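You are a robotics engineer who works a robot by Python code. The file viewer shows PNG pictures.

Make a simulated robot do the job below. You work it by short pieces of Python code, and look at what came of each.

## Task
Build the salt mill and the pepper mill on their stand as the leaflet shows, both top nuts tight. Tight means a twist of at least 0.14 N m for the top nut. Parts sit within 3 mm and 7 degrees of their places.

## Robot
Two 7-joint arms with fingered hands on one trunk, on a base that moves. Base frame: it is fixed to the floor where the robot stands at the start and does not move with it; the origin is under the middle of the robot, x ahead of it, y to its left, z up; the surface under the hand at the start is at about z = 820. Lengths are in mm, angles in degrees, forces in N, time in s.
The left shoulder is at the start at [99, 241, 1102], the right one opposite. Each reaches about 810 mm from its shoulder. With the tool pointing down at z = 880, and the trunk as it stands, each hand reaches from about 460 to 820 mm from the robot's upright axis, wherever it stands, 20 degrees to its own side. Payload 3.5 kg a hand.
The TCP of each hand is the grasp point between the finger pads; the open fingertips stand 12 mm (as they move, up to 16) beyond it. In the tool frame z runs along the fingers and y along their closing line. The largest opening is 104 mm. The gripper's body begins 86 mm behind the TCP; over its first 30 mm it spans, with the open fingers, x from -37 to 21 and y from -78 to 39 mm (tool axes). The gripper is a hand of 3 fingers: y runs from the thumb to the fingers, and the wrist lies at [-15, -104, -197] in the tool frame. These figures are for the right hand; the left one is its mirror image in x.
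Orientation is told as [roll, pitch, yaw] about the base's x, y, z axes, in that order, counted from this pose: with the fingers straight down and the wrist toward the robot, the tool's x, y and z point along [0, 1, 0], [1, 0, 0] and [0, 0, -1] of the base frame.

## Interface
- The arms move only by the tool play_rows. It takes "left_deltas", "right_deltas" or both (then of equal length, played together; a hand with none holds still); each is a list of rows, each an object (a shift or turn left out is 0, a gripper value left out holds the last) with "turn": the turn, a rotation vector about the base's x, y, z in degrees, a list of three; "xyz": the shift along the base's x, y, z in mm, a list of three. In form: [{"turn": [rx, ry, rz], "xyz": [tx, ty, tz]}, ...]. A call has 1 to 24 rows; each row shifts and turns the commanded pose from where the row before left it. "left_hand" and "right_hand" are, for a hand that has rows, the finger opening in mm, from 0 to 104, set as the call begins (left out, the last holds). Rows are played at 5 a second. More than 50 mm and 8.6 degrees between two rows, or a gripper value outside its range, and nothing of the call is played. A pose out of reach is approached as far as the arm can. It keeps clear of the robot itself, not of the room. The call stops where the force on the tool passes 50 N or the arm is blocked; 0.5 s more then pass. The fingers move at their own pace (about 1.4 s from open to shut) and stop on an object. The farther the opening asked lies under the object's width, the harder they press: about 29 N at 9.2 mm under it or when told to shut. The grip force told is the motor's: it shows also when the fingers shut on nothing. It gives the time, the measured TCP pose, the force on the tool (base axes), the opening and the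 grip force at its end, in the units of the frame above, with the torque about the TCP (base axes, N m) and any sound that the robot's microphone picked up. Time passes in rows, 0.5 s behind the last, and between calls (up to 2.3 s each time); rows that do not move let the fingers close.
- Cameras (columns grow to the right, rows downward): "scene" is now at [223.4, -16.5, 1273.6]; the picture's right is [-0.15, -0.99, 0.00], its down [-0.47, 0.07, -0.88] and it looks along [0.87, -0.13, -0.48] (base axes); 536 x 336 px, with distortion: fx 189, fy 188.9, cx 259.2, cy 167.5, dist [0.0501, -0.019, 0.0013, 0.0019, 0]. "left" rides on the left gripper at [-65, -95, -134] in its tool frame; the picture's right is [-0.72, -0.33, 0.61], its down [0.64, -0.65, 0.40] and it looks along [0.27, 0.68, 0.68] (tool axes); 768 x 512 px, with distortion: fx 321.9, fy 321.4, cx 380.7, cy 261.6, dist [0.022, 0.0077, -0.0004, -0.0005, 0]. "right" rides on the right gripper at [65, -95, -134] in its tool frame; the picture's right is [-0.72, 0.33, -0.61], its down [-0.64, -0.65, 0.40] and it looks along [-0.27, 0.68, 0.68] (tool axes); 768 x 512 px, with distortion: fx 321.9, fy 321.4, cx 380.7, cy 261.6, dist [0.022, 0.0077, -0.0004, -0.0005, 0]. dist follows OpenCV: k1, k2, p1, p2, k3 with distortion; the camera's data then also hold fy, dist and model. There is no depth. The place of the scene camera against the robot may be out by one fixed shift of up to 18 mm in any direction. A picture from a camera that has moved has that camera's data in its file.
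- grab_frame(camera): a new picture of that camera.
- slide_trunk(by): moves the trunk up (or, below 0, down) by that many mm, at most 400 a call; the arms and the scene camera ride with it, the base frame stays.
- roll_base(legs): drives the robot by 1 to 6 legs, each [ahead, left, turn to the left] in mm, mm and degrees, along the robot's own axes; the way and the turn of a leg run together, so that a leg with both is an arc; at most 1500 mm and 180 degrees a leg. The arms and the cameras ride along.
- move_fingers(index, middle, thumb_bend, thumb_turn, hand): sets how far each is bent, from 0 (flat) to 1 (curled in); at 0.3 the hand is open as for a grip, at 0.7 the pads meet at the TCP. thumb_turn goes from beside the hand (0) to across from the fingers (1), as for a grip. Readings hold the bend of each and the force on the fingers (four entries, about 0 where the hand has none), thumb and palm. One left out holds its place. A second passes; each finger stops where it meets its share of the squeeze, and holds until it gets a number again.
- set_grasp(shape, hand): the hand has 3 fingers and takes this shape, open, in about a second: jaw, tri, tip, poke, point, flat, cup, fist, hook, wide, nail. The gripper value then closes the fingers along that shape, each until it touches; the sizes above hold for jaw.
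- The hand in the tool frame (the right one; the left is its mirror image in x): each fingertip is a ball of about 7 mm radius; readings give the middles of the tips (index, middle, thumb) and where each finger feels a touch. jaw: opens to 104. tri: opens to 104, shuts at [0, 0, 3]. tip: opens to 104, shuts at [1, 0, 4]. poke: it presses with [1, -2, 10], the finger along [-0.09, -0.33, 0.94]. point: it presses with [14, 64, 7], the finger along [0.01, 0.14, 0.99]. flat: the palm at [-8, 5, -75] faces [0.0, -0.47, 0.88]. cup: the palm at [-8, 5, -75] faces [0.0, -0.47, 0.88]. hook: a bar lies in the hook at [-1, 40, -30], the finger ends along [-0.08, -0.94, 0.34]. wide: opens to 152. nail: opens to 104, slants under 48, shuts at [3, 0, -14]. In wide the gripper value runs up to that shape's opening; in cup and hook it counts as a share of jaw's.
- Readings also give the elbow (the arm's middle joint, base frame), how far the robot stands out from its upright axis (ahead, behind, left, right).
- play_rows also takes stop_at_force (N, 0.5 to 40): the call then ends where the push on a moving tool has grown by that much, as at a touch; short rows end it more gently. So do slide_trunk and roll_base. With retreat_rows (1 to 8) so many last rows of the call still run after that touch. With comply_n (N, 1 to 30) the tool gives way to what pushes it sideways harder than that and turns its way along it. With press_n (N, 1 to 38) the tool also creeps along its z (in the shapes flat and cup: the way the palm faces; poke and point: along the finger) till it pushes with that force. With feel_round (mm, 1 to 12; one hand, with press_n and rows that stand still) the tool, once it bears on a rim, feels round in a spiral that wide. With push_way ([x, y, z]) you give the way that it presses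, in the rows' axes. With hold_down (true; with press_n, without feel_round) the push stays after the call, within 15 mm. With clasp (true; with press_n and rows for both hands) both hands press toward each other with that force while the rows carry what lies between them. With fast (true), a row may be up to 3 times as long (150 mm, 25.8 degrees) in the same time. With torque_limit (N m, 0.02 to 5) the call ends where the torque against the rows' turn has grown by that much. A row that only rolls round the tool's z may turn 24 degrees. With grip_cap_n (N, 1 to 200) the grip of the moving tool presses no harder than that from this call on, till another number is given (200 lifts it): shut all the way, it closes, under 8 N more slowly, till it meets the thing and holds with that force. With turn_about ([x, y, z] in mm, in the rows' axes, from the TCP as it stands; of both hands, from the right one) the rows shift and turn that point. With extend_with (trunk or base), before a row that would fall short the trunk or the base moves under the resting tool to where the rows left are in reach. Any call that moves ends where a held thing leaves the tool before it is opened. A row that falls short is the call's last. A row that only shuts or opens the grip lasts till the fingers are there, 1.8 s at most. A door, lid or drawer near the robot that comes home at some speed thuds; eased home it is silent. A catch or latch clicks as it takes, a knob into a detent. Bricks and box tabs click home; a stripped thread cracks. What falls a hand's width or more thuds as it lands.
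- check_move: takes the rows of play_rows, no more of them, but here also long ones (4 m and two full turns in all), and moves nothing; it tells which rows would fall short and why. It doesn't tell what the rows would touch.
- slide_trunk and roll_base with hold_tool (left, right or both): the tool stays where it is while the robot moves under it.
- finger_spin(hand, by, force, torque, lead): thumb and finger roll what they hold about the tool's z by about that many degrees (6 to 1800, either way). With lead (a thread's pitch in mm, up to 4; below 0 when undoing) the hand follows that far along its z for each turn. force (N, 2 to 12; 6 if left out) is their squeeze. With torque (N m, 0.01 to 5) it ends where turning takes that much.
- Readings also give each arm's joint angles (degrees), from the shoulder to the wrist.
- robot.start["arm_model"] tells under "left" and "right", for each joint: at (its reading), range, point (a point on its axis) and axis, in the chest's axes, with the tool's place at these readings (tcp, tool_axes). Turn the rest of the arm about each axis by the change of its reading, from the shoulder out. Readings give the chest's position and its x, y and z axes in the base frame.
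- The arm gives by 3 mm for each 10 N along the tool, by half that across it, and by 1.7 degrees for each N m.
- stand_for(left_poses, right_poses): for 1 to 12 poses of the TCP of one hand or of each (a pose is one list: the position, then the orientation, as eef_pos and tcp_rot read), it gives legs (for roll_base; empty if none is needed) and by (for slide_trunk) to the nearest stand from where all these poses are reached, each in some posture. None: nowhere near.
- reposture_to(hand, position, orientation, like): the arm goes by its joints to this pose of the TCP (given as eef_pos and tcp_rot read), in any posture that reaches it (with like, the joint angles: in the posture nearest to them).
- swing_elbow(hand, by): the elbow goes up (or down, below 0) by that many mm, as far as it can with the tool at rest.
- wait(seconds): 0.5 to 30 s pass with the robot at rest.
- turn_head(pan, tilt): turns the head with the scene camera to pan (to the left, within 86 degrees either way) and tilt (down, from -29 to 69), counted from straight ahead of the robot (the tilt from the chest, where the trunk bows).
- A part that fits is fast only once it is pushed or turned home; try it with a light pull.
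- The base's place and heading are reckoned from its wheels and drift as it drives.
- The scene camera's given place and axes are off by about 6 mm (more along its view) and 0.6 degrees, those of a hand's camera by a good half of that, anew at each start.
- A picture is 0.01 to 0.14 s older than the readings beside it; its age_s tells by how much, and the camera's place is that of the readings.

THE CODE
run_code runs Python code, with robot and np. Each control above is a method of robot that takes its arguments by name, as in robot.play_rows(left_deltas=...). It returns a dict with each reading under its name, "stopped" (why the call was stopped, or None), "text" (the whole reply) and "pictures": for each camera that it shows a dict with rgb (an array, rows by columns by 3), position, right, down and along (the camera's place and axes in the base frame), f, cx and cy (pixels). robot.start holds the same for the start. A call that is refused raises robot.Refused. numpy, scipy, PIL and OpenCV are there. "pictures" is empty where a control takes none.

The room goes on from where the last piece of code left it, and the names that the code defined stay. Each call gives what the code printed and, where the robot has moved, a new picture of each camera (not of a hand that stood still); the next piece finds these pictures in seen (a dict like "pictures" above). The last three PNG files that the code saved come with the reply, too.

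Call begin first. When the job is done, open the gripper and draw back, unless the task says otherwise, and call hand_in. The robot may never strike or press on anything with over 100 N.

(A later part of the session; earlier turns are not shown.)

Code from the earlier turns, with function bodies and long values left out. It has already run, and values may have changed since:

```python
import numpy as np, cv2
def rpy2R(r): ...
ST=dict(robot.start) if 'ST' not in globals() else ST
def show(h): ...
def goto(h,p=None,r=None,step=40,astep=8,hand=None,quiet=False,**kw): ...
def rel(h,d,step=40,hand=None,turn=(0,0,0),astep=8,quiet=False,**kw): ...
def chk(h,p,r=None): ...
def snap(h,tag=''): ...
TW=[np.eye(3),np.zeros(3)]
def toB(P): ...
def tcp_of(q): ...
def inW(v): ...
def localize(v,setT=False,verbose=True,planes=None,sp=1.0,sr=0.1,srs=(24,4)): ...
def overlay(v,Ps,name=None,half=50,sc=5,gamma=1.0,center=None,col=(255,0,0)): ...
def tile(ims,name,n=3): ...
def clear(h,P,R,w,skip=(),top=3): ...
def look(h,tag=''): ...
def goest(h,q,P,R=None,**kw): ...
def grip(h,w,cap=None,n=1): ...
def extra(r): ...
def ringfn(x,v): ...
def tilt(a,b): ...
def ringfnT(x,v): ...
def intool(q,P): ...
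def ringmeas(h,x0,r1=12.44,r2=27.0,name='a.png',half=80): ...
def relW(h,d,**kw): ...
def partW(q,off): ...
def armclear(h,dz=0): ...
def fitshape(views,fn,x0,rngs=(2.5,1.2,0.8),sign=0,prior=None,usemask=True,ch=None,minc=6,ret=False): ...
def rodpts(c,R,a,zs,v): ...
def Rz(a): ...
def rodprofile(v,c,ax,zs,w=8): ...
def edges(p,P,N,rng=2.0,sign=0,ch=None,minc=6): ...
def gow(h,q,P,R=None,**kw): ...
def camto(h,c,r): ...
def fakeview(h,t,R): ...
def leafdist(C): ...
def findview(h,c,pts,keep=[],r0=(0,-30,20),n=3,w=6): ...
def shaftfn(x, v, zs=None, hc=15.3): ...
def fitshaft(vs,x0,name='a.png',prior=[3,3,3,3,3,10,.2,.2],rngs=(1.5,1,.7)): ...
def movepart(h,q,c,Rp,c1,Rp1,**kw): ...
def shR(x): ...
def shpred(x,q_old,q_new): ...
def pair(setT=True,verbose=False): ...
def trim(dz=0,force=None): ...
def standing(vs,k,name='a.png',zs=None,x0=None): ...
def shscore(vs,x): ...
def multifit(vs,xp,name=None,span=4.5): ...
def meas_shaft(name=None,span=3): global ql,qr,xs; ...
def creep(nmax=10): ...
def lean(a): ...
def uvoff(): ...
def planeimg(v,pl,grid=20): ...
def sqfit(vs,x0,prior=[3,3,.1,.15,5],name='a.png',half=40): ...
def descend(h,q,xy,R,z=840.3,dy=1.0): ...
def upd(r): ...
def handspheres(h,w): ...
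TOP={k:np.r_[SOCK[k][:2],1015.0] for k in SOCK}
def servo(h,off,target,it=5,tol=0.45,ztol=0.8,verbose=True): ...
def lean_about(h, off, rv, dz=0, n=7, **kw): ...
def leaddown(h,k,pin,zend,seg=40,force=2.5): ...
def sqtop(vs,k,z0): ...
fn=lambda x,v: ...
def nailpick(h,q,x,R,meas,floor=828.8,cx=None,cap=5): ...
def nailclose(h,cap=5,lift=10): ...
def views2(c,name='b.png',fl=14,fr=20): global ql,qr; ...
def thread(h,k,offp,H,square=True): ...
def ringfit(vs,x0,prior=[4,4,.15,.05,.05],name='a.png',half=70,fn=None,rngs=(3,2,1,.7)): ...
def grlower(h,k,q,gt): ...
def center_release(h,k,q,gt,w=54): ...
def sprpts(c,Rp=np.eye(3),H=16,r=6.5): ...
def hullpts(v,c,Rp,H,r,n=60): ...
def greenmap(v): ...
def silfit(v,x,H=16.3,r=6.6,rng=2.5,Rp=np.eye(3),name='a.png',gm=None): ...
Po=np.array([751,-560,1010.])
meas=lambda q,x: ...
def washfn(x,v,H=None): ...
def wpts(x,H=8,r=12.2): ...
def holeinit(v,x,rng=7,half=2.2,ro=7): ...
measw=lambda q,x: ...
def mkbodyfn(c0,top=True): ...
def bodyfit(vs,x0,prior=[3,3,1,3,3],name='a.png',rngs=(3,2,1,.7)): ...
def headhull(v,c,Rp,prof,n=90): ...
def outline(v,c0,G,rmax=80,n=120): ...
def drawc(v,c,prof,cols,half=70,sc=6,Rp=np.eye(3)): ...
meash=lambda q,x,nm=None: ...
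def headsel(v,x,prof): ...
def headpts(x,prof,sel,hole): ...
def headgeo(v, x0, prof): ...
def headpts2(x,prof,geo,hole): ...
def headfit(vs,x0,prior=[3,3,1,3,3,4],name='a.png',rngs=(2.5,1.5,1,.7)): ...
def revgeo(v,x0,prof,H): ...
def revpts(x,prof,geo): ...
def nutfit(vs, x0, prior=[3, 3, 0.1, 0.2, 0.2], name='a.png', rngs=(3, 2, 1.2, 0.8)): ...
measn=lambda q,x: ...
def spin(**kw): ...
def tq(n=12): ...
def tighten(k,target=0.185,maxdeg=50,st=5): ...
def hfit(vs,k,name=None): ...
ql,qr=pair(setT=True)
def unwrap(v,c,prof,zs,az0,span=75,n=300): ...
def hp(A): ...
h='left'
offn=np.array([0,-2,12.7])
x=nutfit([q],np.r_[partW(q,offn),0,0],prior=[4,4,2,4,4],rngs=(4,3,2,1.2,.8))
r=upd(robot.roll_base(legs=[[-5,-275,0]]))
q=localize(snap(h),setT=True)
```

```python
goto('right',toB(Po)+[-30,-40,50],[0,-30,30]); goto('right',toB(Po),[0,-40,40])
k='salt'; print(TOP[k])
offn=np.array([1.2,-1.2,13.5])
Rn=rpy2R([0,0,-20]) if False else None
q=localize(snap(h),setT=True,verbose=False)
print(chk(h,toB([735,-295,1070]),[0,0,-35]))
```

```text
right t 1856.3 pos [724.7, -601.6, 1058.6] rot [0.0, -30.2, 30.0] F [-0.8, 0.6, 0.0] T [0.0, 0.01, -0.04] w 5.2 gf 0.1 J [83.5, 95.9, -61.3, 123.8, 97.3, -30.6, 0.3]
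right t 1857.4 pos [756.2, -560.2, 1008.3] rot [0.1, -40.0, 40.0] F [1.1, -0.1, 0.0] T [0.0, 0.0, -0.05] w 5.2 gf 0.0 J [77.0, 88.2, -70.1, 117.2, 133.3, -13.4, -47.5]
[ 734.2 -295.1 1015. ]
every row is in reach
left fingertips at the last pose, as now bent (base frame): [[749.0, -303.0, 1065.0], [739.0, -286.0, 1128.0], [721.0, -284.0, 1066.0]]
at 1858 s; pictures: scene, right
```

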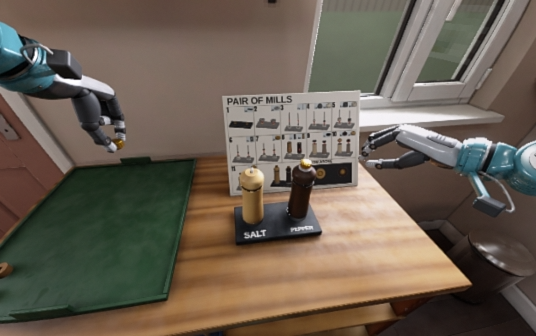

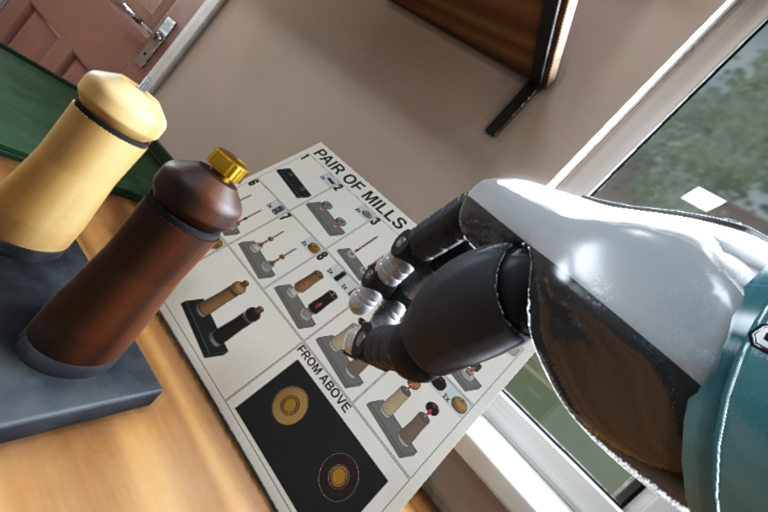

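```python
goto(h,toB([740,-200,1078]),[0,0,-20],step=25)
goto(h,toB([735,-295,1070]),[0,0,-35],step=20)
q=servo(h,offn,TOP[k]+[0,0,22],it=3)
views2(TOP[k]+[0,0,15])
x=nutfit([ql,qr],np.r_[partW(ql,offn),0,0],prior=[3,3,2,4,4],rngs=(4,3,2,1.2,.8))
print(intool(ql,x[:3]))
hfit([ql,qr],'salt'); hfit([ql,qr],'pepper')
```

```text
left t 1859.7 pos [741.6, -199.4, 1077.1] rot [-0.1, -0.1, -20.0] F [0.7, 0.6, -0.4] T [-0.02, 0.0, 0.01] w 16.8 gf 7.1 J [119.7, 32.7, -83.1, 105.6, 79.6, -79.3, 54.3]
left t 1861.1 pos [732.0, -295.4, 1069.8] rot [0.5, 0.2, -35.1] F [-0.6, -0.2, -1.2] T [0.0, 0.02, 0.02] w 16.8 gf 7.1 J [117.4, 18.9, -82.4, 96.9, 80.8, -74.2, 45.2]
err [  2.82  -0.56 -18.25] rot [  0.38   0.08 -35.62] True
err [-0.04 -0.03 -0.96] rot [  0.39   0.08 -35.61] True
err [ 0.03  0.03 -1.01] rot [  0.4    0.06 -35.6 ] True
nut [ 734.   -295.15 1037.61   -3.04    3.18] 0.131 115
[ 1.05 -1.31 13.9 ]
salt head off [-1.07  0.36] z 1002.98 0.224 144
pepper head off [-1.25  0.91] z 1002.42 0.19 136
at 1865 s; pictures: scene, left, b.png, a.png
```

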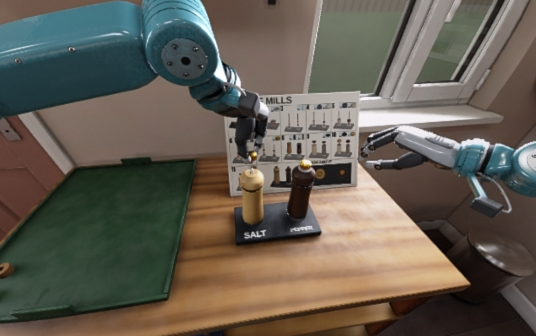

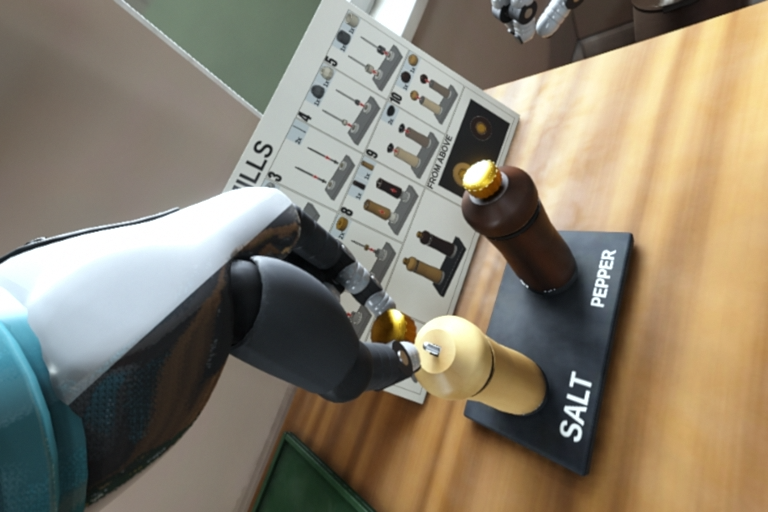

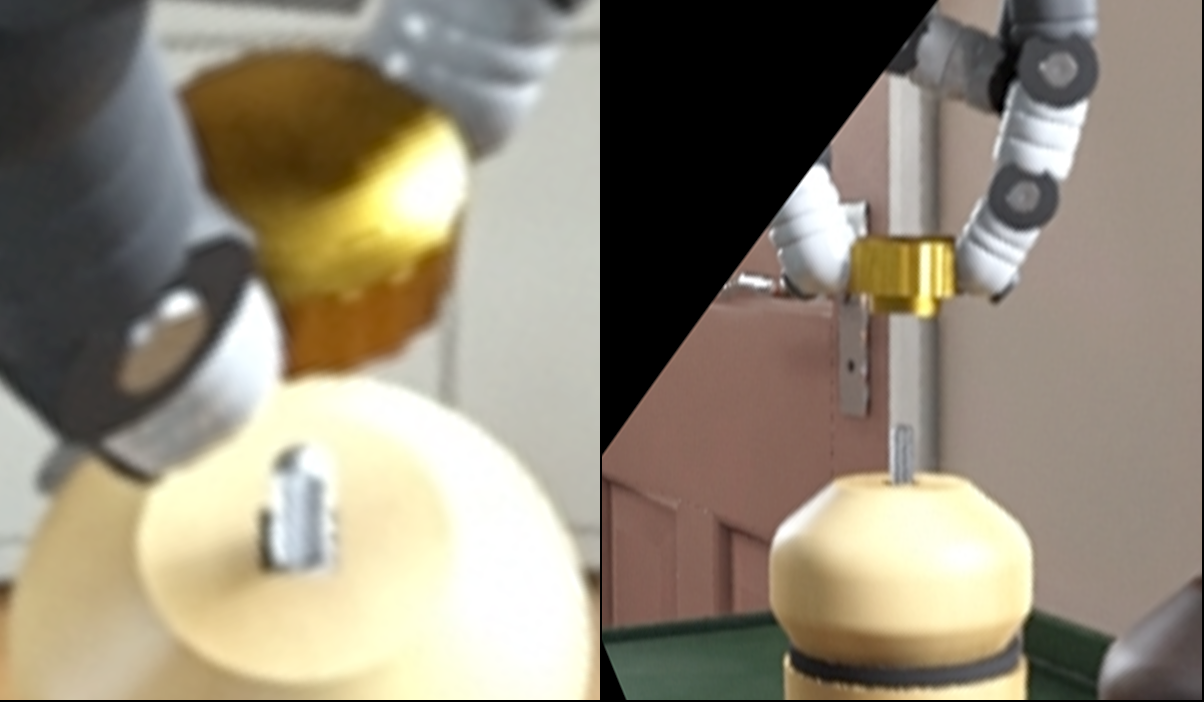

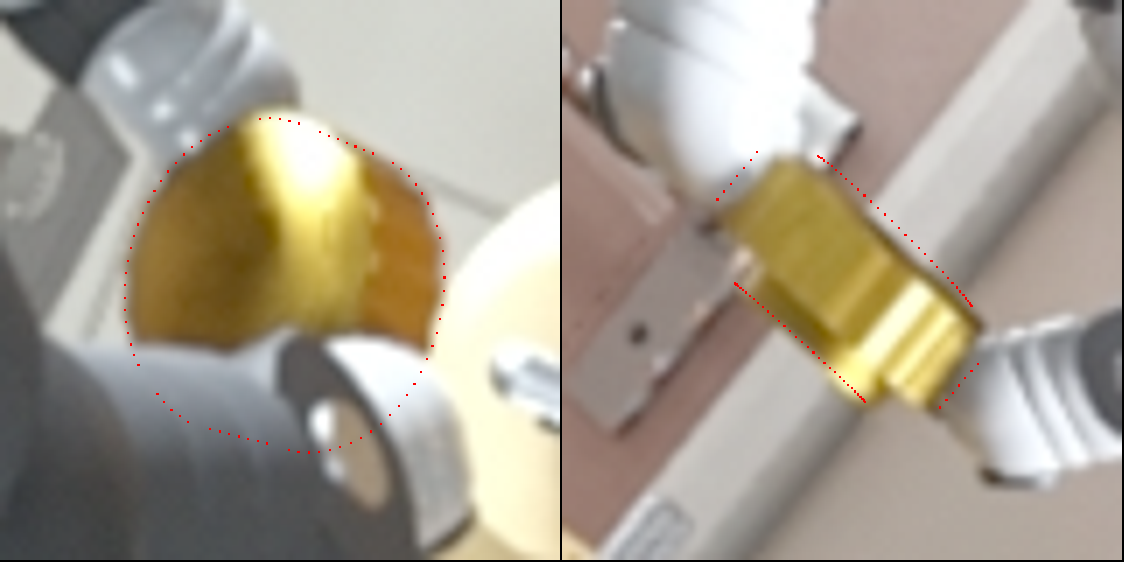

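```python
offn=np.array([1.05,-1.3,13.7])
q=servo(h,offn,TOP[k]+[-0.6,0.2,4],it=4)
views2(TOP[k]+[0,0,4],fl=14,fr=12)
x=nutfit([ql,qr],np.r_[partW(ql,offn),0,0],prior=[3,3,2,1,1],rngs=(3,2,1.2,.8),name=None)
hh=hfit([ql,qr],'salt')
P=np.array([[TOP[k][0],TOP[k][1],z] for z in np.arange(1003,1016,1.)])
Q=np.array([[x[0],x[1],z] for z in np.arange(1003,1020,1.)])
tile([overlay(v,[P,Q],half=30,sc=9,gamma=0.9) for v in (ql,qr)],'a.png')
```

```text
err [ -0.43   0.24 -18.81] rot [  0.4    0.06 -35.59] True
err [-0.94  0.23  1.18] rot [  0.4    0.05 -35.58] True
err [-0.03  0.18  0.15] rot [  0.4    0.06 -35.59] True
nut [ 733.53 -294.41 1018.81   -0.05    0.87] 0.186 112
salt head off [-1.29  0.29] z 1002.93 0.183 125
at 1868 s; pictures: scene, left, b.png, a.png
```

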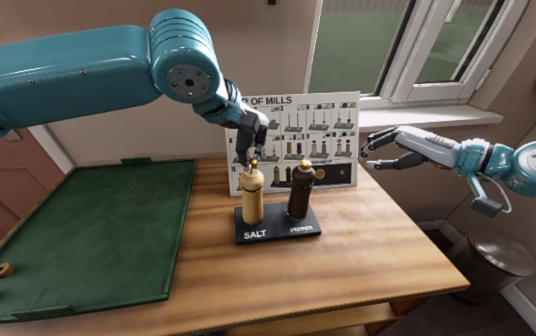

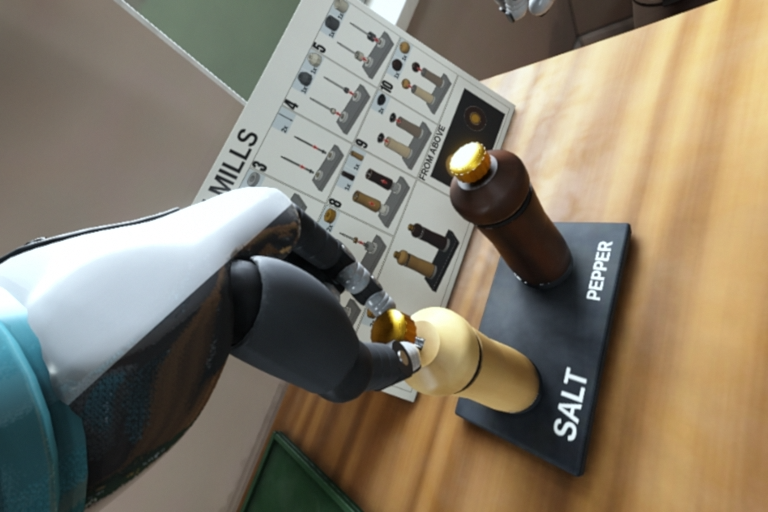

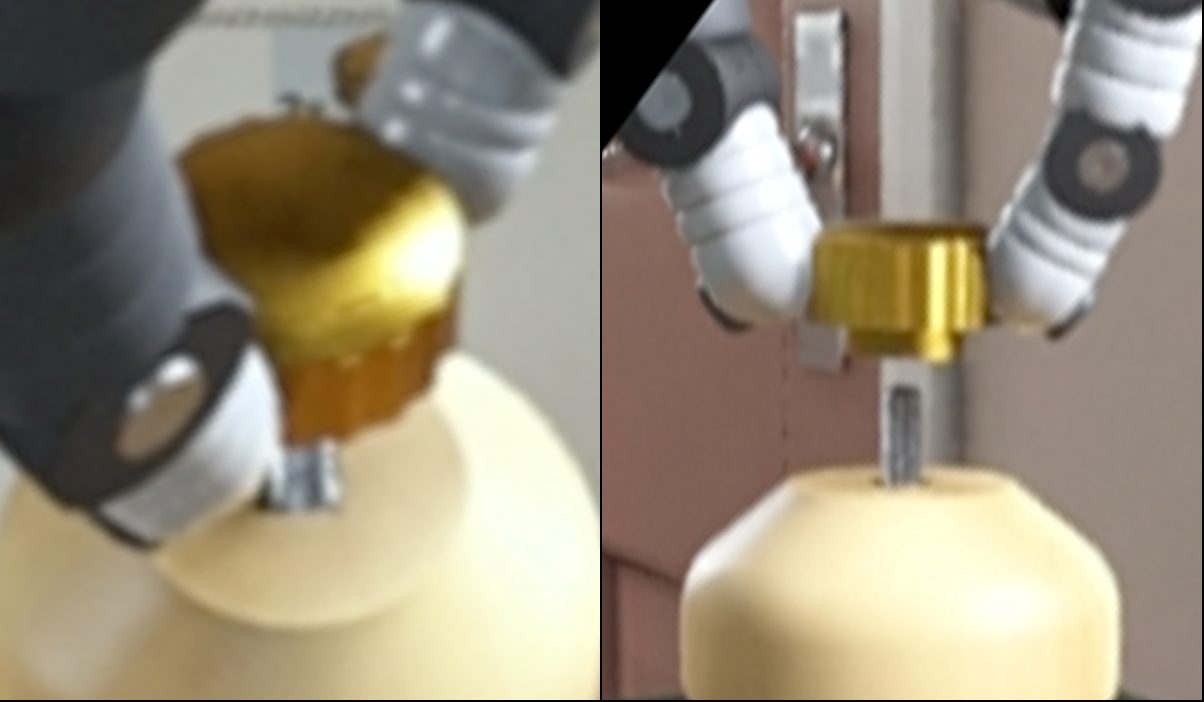

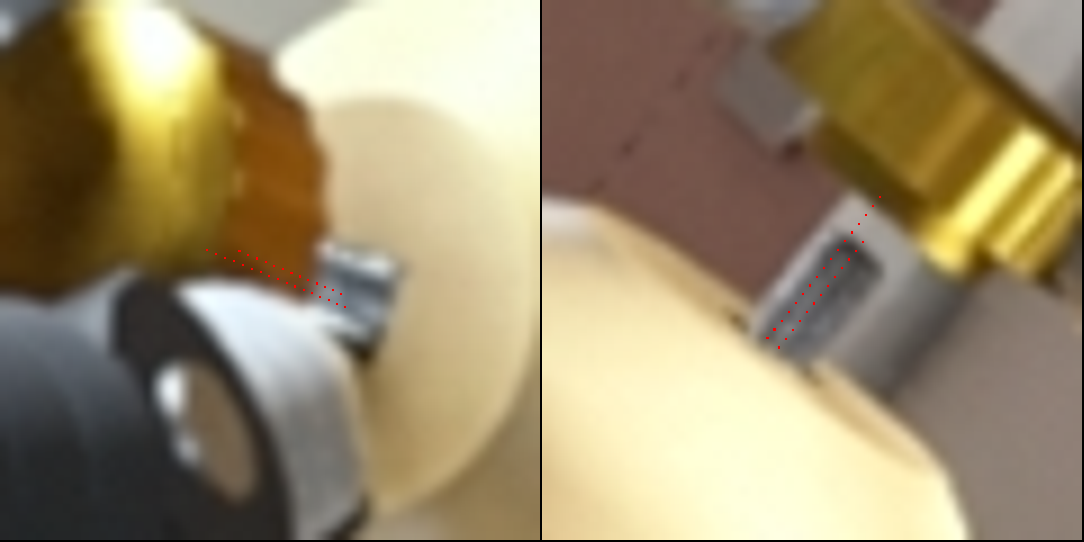

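```python
relW(h,[0.6,-0.6,-1],step=2)
views2(TOP[k]+[0,0,4],fl=14,fr=12)
x=nutfit([ql,qr],np.r_[partW(ql,offn),0,0],prior=[3,3,2,1,1],rngs=(3,2,1.2,.8),name=None)
```

```text
left t 1868.4 pos [735.0, -296.5, 1032.1] rot [0.3, 0.1, -34.9] F [-0.4, 1.0, 0.0] T [0.0, 0.02, -0.04] w 16.8 gf 7.0 J [114.5, 19.7, -85.5, 99.4, 76.9, -70.8, 47.5]
nut [ 733.52 -294.48 1018.82   -0.02    1.04] 0.197 112
at 1869 s; pictures: scene, b.png
```

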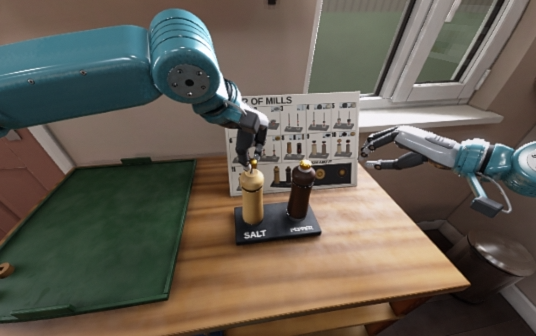

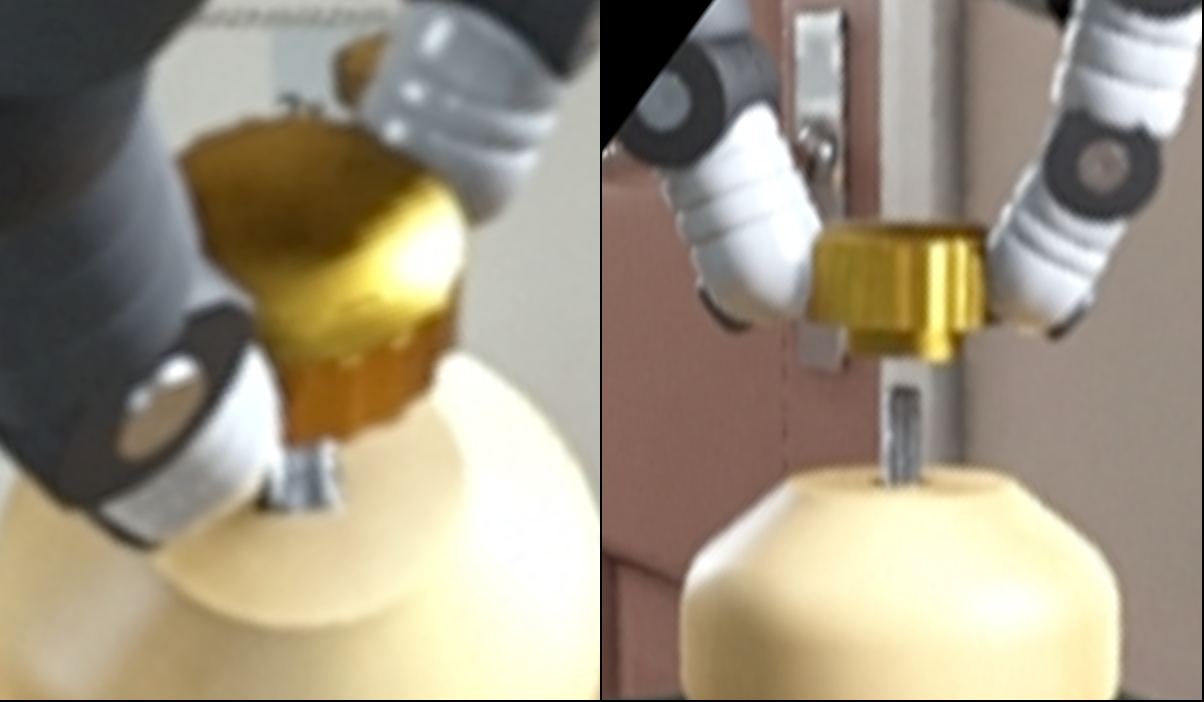

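```python
relW(h,[0,0,-2],step=2,stop_at_force=1.5)
views2(TOP[k]+[0,0,4],fl=14,fr=12)
x=nutfit([ql,qr],np.r_[partW(ql,offn),0,0],prior=[3,3,2,1,1],rngs=(3,2,1.2,.8),name=None)
```

```text
left t 1869.6 pos [737.9, -295.0, 1029.1] rot [0.3, 0.1, -34.9] F [0.2, 0.2, -0.5] T [0.01, -0.02, 0.0] w 16.8 gf 6.6 J [114.2, 19.9, -85.7, 99.4, 76.5, -70.6, 47.4]
nut [ 734.67 -293.48 1015.97    0.53    1.89] 0.202 123
at 1870 s; pictures: scene, b.png
```

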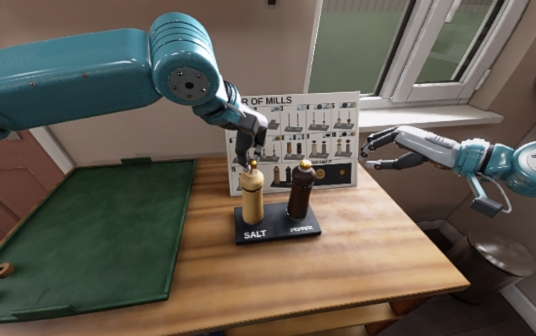

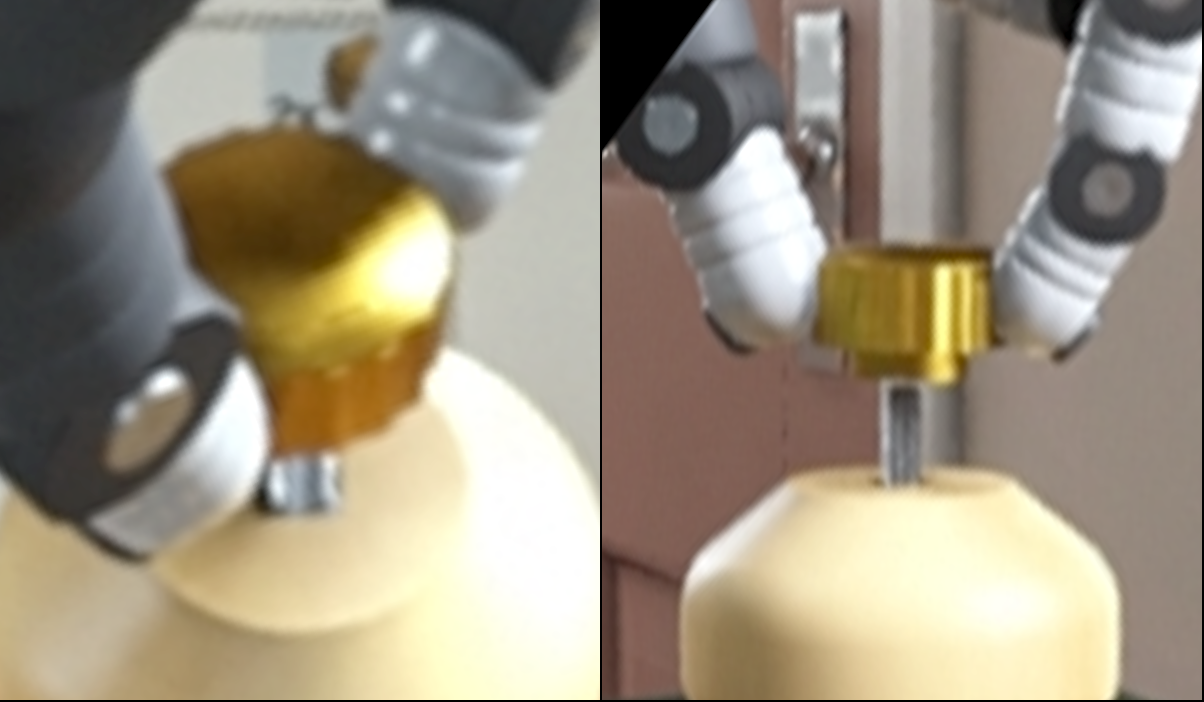

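```python
for i in range(4):
    e=TOP[k][:2]-x[:2]
    if max(abs(e))<0.45: break
    relW(h,[e[0]*0.8,e[1]*0.8,0],step=2,stop_at_force=1.5)
    views2(TOP[k]+[0,0,4],fl=14,fr=12)
    x=nutfit([ql,qr],np.r_[partW(ql,offn),0,0],prior=[3,3,2,1,1],rngs=(3,2,1.2,.8),name=None)
```

```text
left t 1870.6 pos [735.4, -295.1, 1029.8] rot [0.3, 0.1, -34.9] F [-0.5, -0.2, -1.1] T [0.02, 0.0, 0.01] w 16.8 gf 7.0 J [114.2, 19.8, -85.7, 99.6, 76.5, -70.6, 47.7]
nut [ 733.54 -294.56 1015.93    0.16    2.25] 0.227 120
left t 1871.7 pos [736.8, -297.0, 1029.6] rot [0.3, 0.1, -34.9] F [-0.5, -0.5, -1.1] T [0.05, 0.03, -0.02] w 16.8 gf 7.3 J [114.1, 19.5, -85.7, 99.2, 76.4, -70.6, 47.6]
nut [ 734.39 -295.7  1015.67    0.24    1.95] 0.195 119
left t 1872.7 pos [736.8, -296.7, 1029.6] rot [0.3, 0.1, -34.9] F [-0.5, 0.0, -1.1] T [0.03, 0.0, 0.0] w 16.8 gf 7.2 J [114.1, 19.5, -85.7, 99.2, 76.4, -70.6, 47.6]
nut [ 734.47 -295.7  1015.74    0.08    1.82] 0.217 119
left t 1873.7 pos [736.4, -296.1, 1029.4] rot [0.3, 0.1, -34.9] F [-0.1, 0.8, -0.2] T [0.02, 0.03, -0.01] w 16.8 gf 7.1 J [114.2, 19.5, -85.6, 99.2, 76.5, -70.6, 47.5]
nut [ 734.54 -295.63 1016.6     0.07    0.59] 0.123 128
at 1874 s; pictures: scene, b.png
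```

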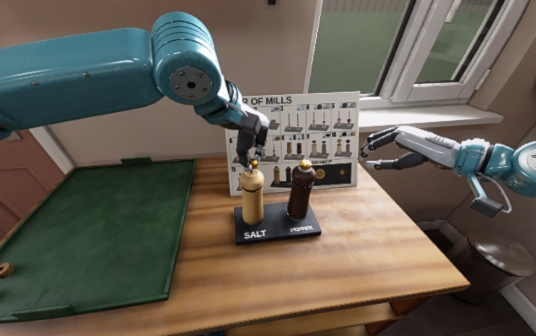

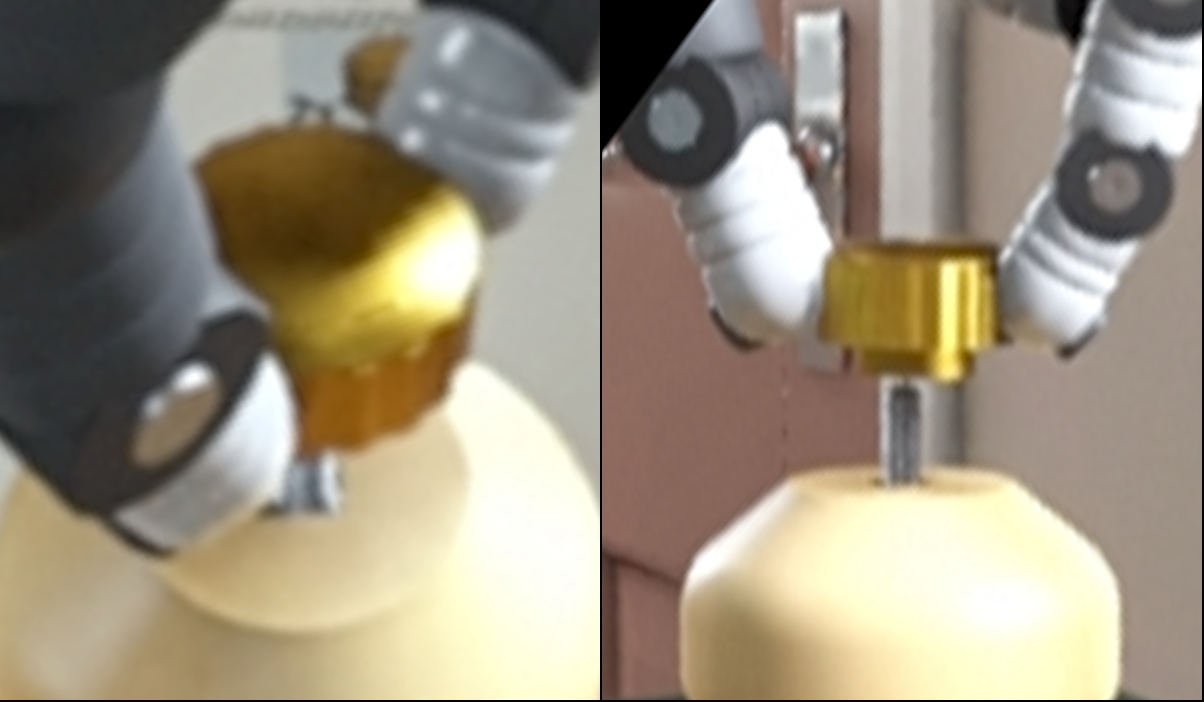

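```python
relW(h,[-0.9,0.2,0],step=2,stop_at_force=1.5)
views2(TOP[k]+[0,0,4],fl=14,fr=12)
x=nutfit([ql,qr],np.r_[partW(ql,offn),0,0],prior=[3,3,2,1,1],rngs=(3,2,1.2,.8),name=None)
r=relW(h,[0,0,-3],step=1,stop_at_force=1.5); print(ST.get('stopped'))
views2(TOP[k]+[0,0,4],fl=14,fr=12)
x=nutfit([ql,qr],np.r_[partW(ql,offn),0,0],prior=[3,3,2,1,1],rngs=(3,2,1.2,.8),name=None)
print(tq(3))
```

```text
left t 1874.7 pos [735.0, -296.2, 1029.1] rot [0.3, 0.1, -34.9] F [0.4, -0.6, 0.3] T [0.0, -0.01, 0.03] w 17.4 gf 6.4 J [114.2, 19.8, -85.6, 99.5, 76.5, -70.7, 47.6]
nut [ 734.2  -294.28 1016.37    0.11    1.89] 0.167 122
left t 1876.1 pos [736.6, -296.2, 1026.6] rot [0.3, 0.1, -34.9] F [-0.2, 0.5, 0.8] T [0.02, -0.01, 0.03] w 16.9 gf 6.9 J [113.8, 19.8, -85.8, 99.7, 76.0, -70.5, 47.8]
None
nut [ 734.08 -294.47 1013.04    0.05    2.28] 0.158 115
(array([-0.02,  0.01,  0.  ]), np.float64(0.004714045207910317), array([-0.14, -0.11, -0.13]))
at 1878 s; pictures: scene, left, b.png
```

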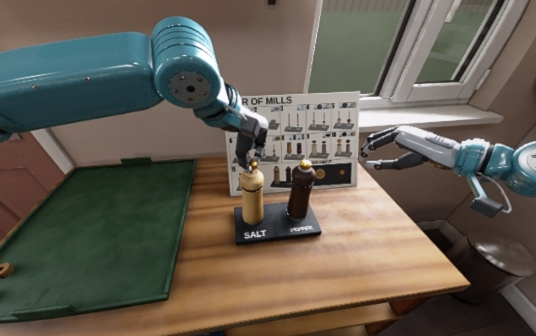

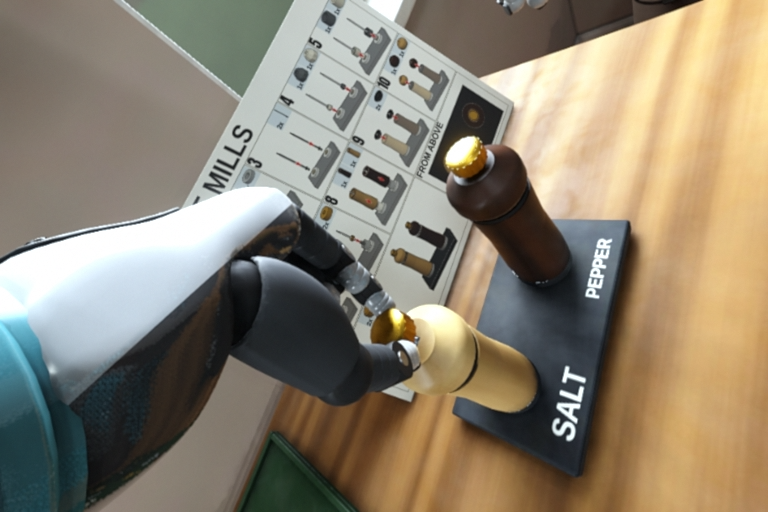

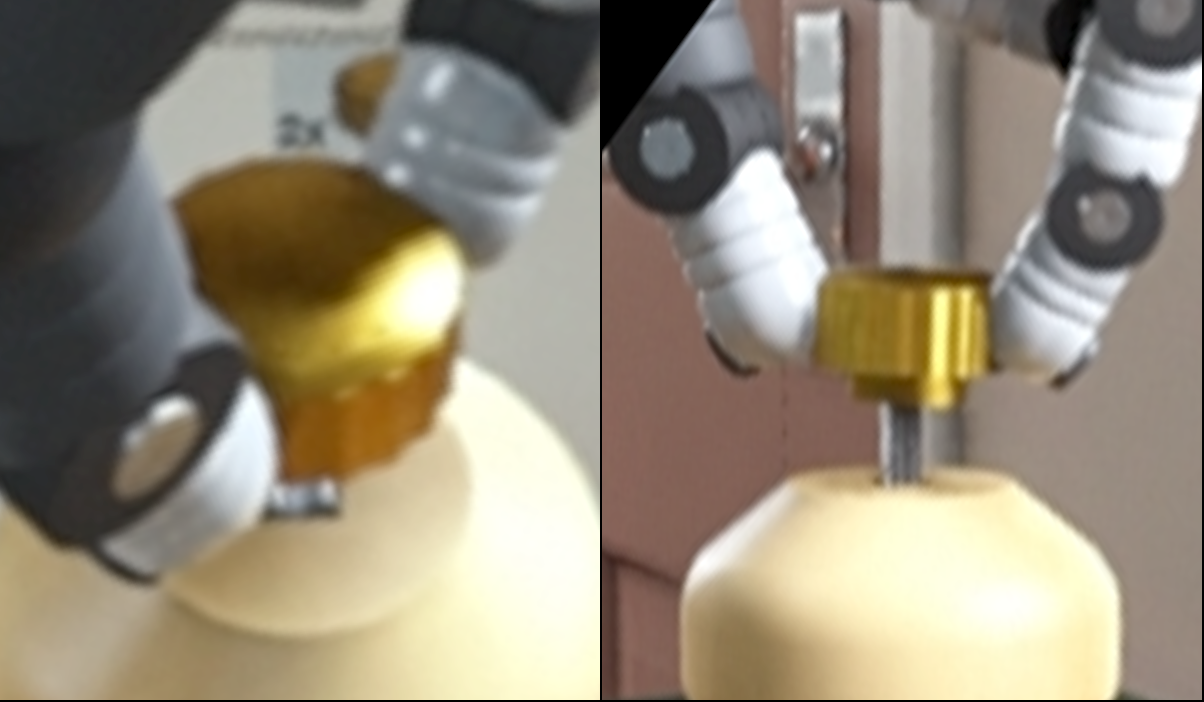

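```python
r=relW(h,[0,0,-9],step=1,stop_at_force=1.5); print(ST.get('stopped'))
views2(TOP[k]+[0,0,0],fl=14,fr=12)
x=nutfit([ql,qr],np.r_[partW(ql,offn),0,0],prior=[3,3,2,1,1],rngs=(3,2,1.2,.8),name=None)
print(tq(3)); hfit([ql,qr],k); print(intool(ql,x[:3]))
```

```text
STOPPED: stopped in row 9 (left hand): the force on the tool changed 
left t 1880.6 pos [733.5, -295.4, 1019.9] rot [0.3, 0.1, -34.9] F [-0.5, 0.3, 1.3] T [0.0, -0.03, 0.02] w 18.2 gf 7.2 J [113.1, 20.1, -86.1, 100.7, 75.0, -70.1, 48.6]
stopped in row 9 (left hand): the force on the tool changed by as much as was asked; the commanded pose now lies on the row's line, as far along as the tool got
nut [ 732.85 -294.45 1006.23   -0.45    1.78] 0.164 121
(array([-0.  , -0.03,  0.  ]), np.float64(0.01414213562373095), array([ 0.05, -0.3 ,  0.34]))
salt head off [-1.69  0.44] z 1002.94 0.213 129
[ 1.63 -0.94 13.57]
at 1883 s; pictures: scene, left, b.png
```

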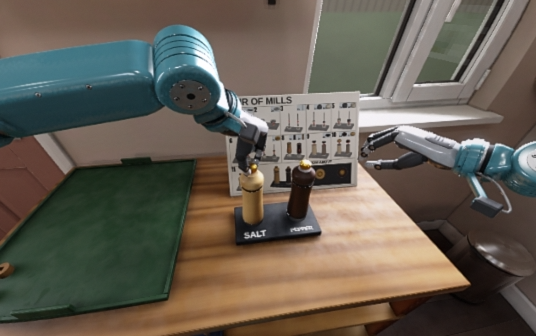

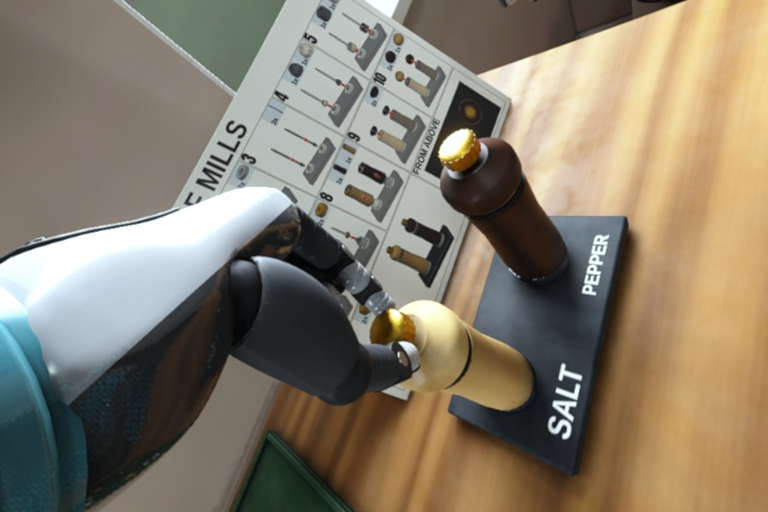

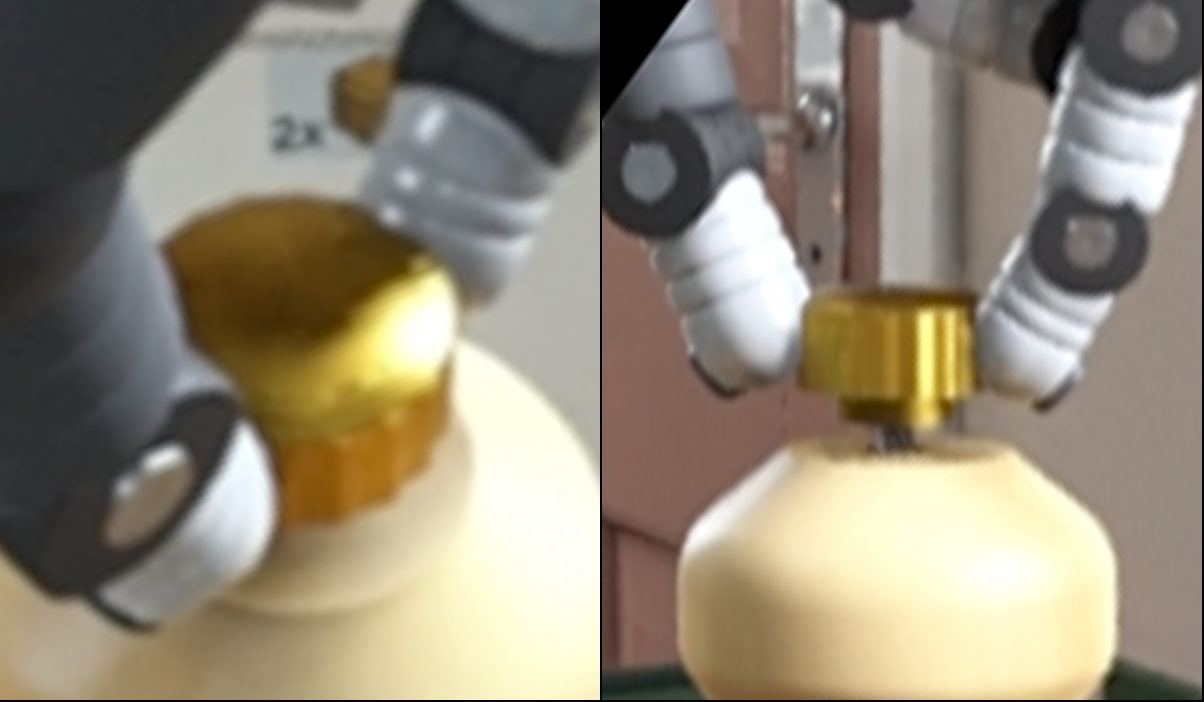

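```python
relW(h,[1.3,-0.4,0],step=1,stop_at_force=4)
views2(TOP[k]+[0,0,0],fl=14,fr=12)
x=nutfit([ql,qr],np.r_[partW(ql,offn),0,0],prior=[3,3,2,1,1],rngs=(3,2,1.2,.8),name=None); hfit([ql,qr],k); print(intool(ql,x[:3]), tq(2))
spin(by=360,force=5,torque=0.06,lead=0.8)
views2(TOP[k]+[0,0,0],fl=14,fr=12)
x=nutfit([ql,qr],np.r_[x[:3],0,0],prior=[3,3,2,1,1],rngs=(3,2,1.2,.8),name=None); hfit([ql,qr],k); print(intool(ql,x[:3]))
```

```text
left t 1883.4 pos [735.3, -295.2, 1020.0] rot [0.3, 0.1, -34.9] F [0.3, -0.6, 0.3] T [-0.01, -0.04, -0.01] w 18.0 gf 6.7 J [113.1, 20.0, -86.1, 100.3, 75.1, -70.1, 48.3]
nut [ 734.35 -294.28 1006.32    0.52    2.24] 0.15 115
salt head off [-0.71  0.55] z 1002.9 0.21 127
[ 1.74 -1.16 13.7 ] (array([-0.01, -0.03, -0.02]), np.float64(0.0), array([ 0.  , -0.23,  0.16]))
['t: 1907.3', 'left_eef_pos: [735.2, -295.3, 1019.5]', 'left_tcp_rot: [0.3, 0.1, -34.9]', 'left_force: [0.6, 0.1, 0.4]', 'left_ft_torque: [-0.02, 0.0, 0.02]', 'left_grip_width: 27.8', 'left_gripper_force: 0.0', 'left_finger forces: [0.1, 0.0, 0.0, 0.1, 0.0, 0.0]', 'left_fingertips: [[-0.6, 19.9, 4.1], [9.6, -2.7, -52.1], [2.7, -22.6, 3.1]]', 'fingers rolled: 360.0', 'strokes: 11']
nut [ 733.29 -294.62 1006.26    0.27    1.44] 0.179 116
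salt head off [-0.24  0.65] z 1002.86 0.182 111
[ 0.9  -1.76 13.27]
at 1908 s; pictures: scene, left, b.png
```

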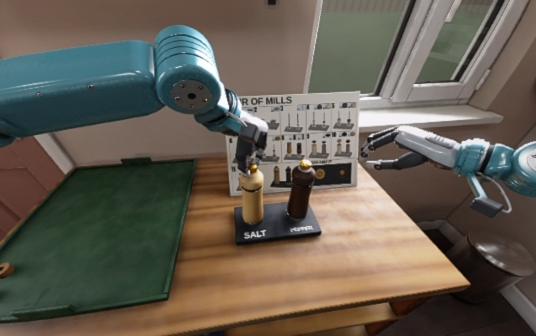

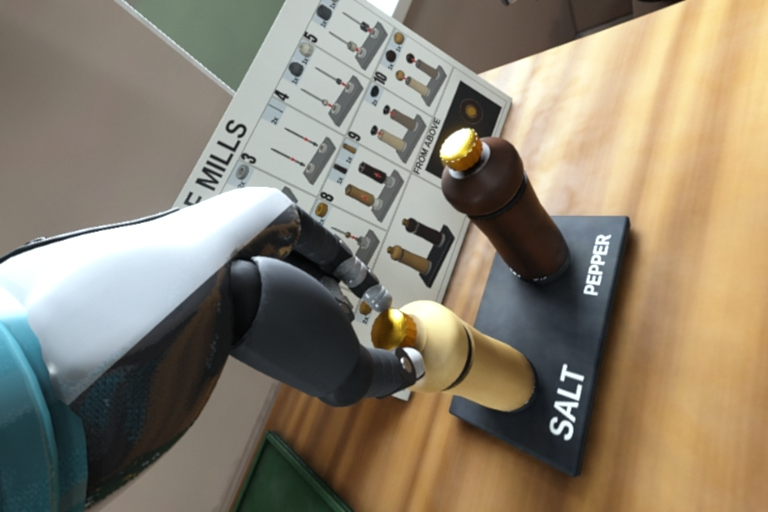

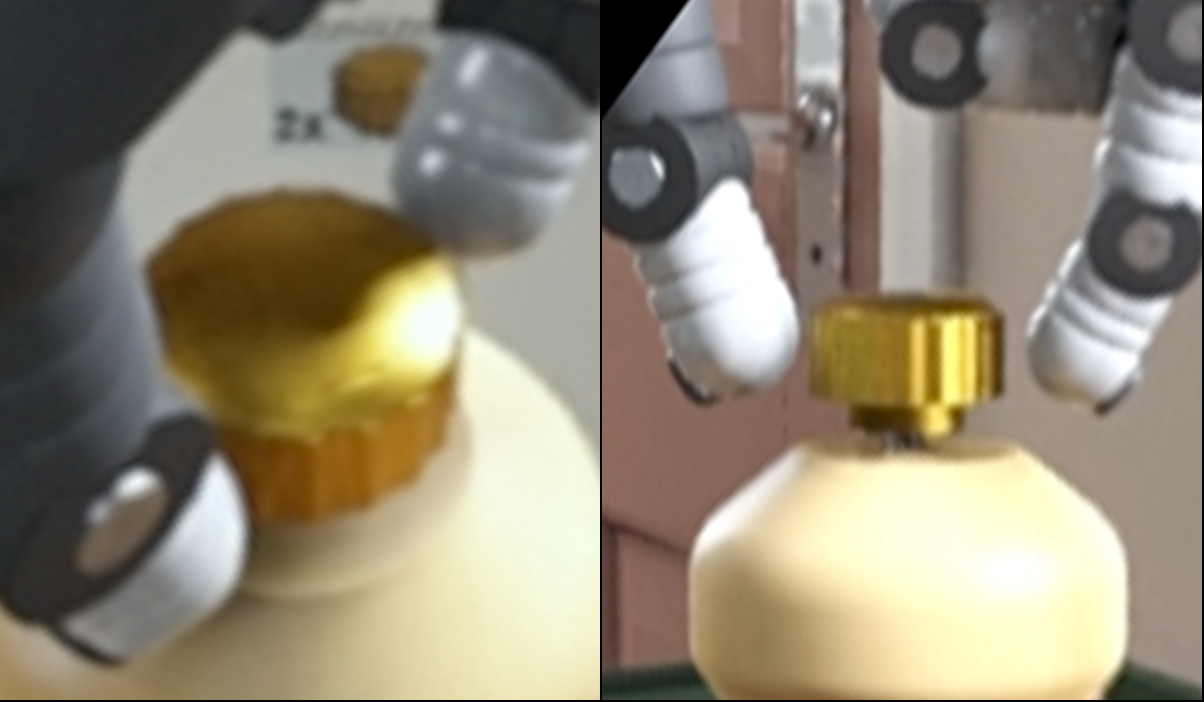

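```python
r=spin(by=720,force=5,torque=0.06,lead=0.8); print(r['stopped'])
views2(TOP[k]+[0,0,0],fl=14,fr=12)
x=nutfit([ql,qr],np.r_[x[:2],1004,0,0],prior=[3,3,2,1,1],rngs=(3,2,1.2,.8),name='a.png'); hfit([ql,qr],k); print(intool(ql,x[:3]))
```

```text
['t: 1947.8', 'left_eef_pos: [736.0, -294.9, 1018.7]', 'left_tcp_rot: [0.3, 0.1, -34.9]', 'left_force: [0.9, 0.0, -0.4]', 'left_mean force: [-0.13, 0.16, 0.18]', 'left_ft_torque: [-0.01, 0.01, 0.03]', 'left_grip_width: 27.6', 'left_gripper_force: 0.0', 'left_finger forces: [0.0, 0.0, 0.0, 0.0, 0.0, 0.0]', 'left_fingertips: [[0.1, 20.8, 4.1], [8.0, -3.4, -49.1], [0.4, -23.1, 2.6]]', 'fingers rolled: 718.0', 'strokes: 19']
None
nut [ 734.39 -294.51 1003.81   -0.32    1.09] 0.17 125
salt head off [-0.64  0.81] z 1002.6 0.192 113
[ 1.73 -0.85 13.93]
at 1948 s; pictures: scene, b.png, a.png
```

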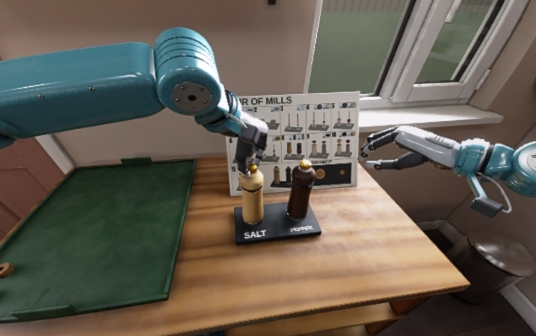

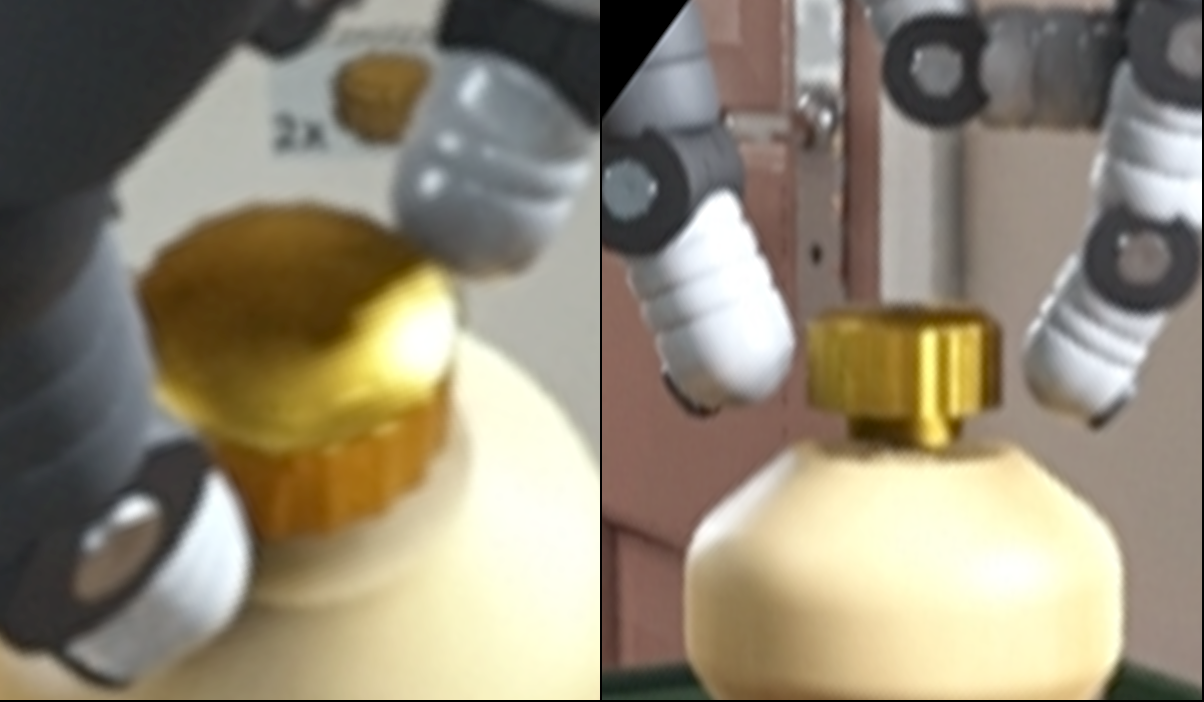

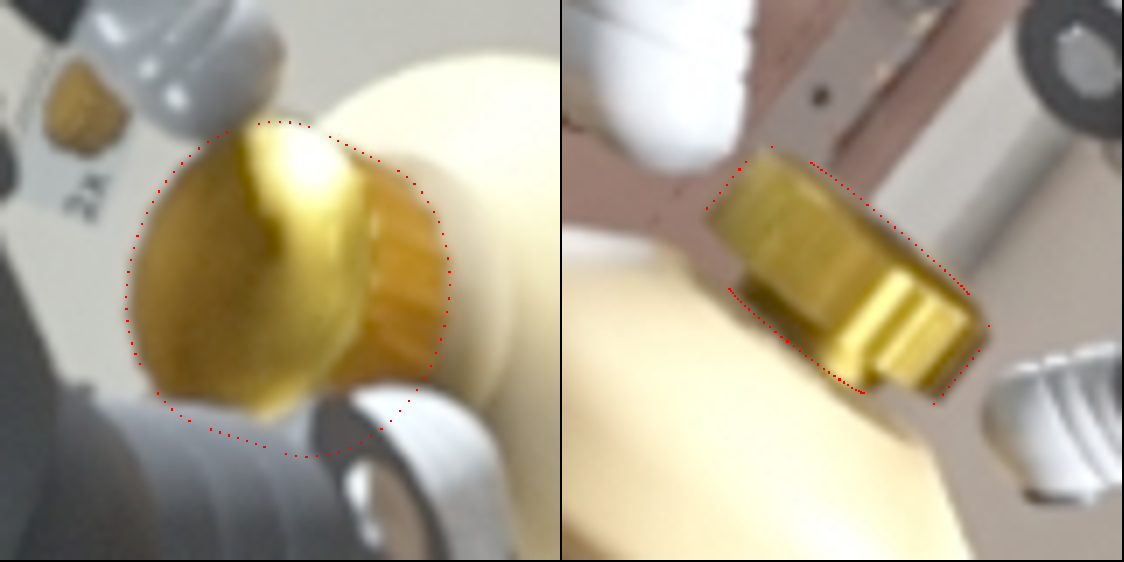

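```python
relW(h,[0,0,-1.5],step=1,stop_at_force=3)
r=spin(by=720,force=5,torque=0.06,lead=0.8); print(r['stopped'])
views2(TOP[k]+[0,0,0],fl=14,fr=12)
x=nutfit([ql,qr],np.r_[x[:2],1003.2,0,0],prior=[3,3,2,1,1],rngs=(3,2,1.2,.8),name=None); hfit([ql,qr],k); print(intool(ql,x[:3]))
```

```text
left t 1949.0 pos [736.1, -295.3, 1016.3] rot [0.5, 0.1, -35.1] F [0.4, -0.1, -0.2] T [-0.04, -0.01, 0.03] w 27.9 gf 0.1 J [112.7, 20.0, -86.3, 100.3, 74.7, -69.9, 48.4]
['t: 1983.2', 'left_eef_pos: [735.3, -296.4, 1014.8]', 'left_tcp_rot: [0.4, 0.1, -35.0]', 'left_force: [-0.7, -0.3, -0.5]', 'left_mean force: [-0.11, -0.09, 0.06]', 'left_ft_torque: [-0.01, 0.0, -0.01]', 'left_grip_width: 28.0', 'left_gripper_force: 0.1', 'left_finger forces: [0.0, 0.0, 0.0, 0.0, 0.0, 0.1]', 'left_fingertips: [[0.3, 20.3, 3.7], [8.8, -2.8, -50.1], [-1.1, -23.5, 3.1]]', 'fingers rolled: 720.0', 'strokes: 16']
None
nut [ 733.4  -295.41 1003.4    -0.47    2.06] 0.137 134
salt head off [-0.5   0.27] z 1002.61 0.181 113
[ 1.04 -1.98 11.32]
at 1984 s; pictures: scene, left, b.png
```

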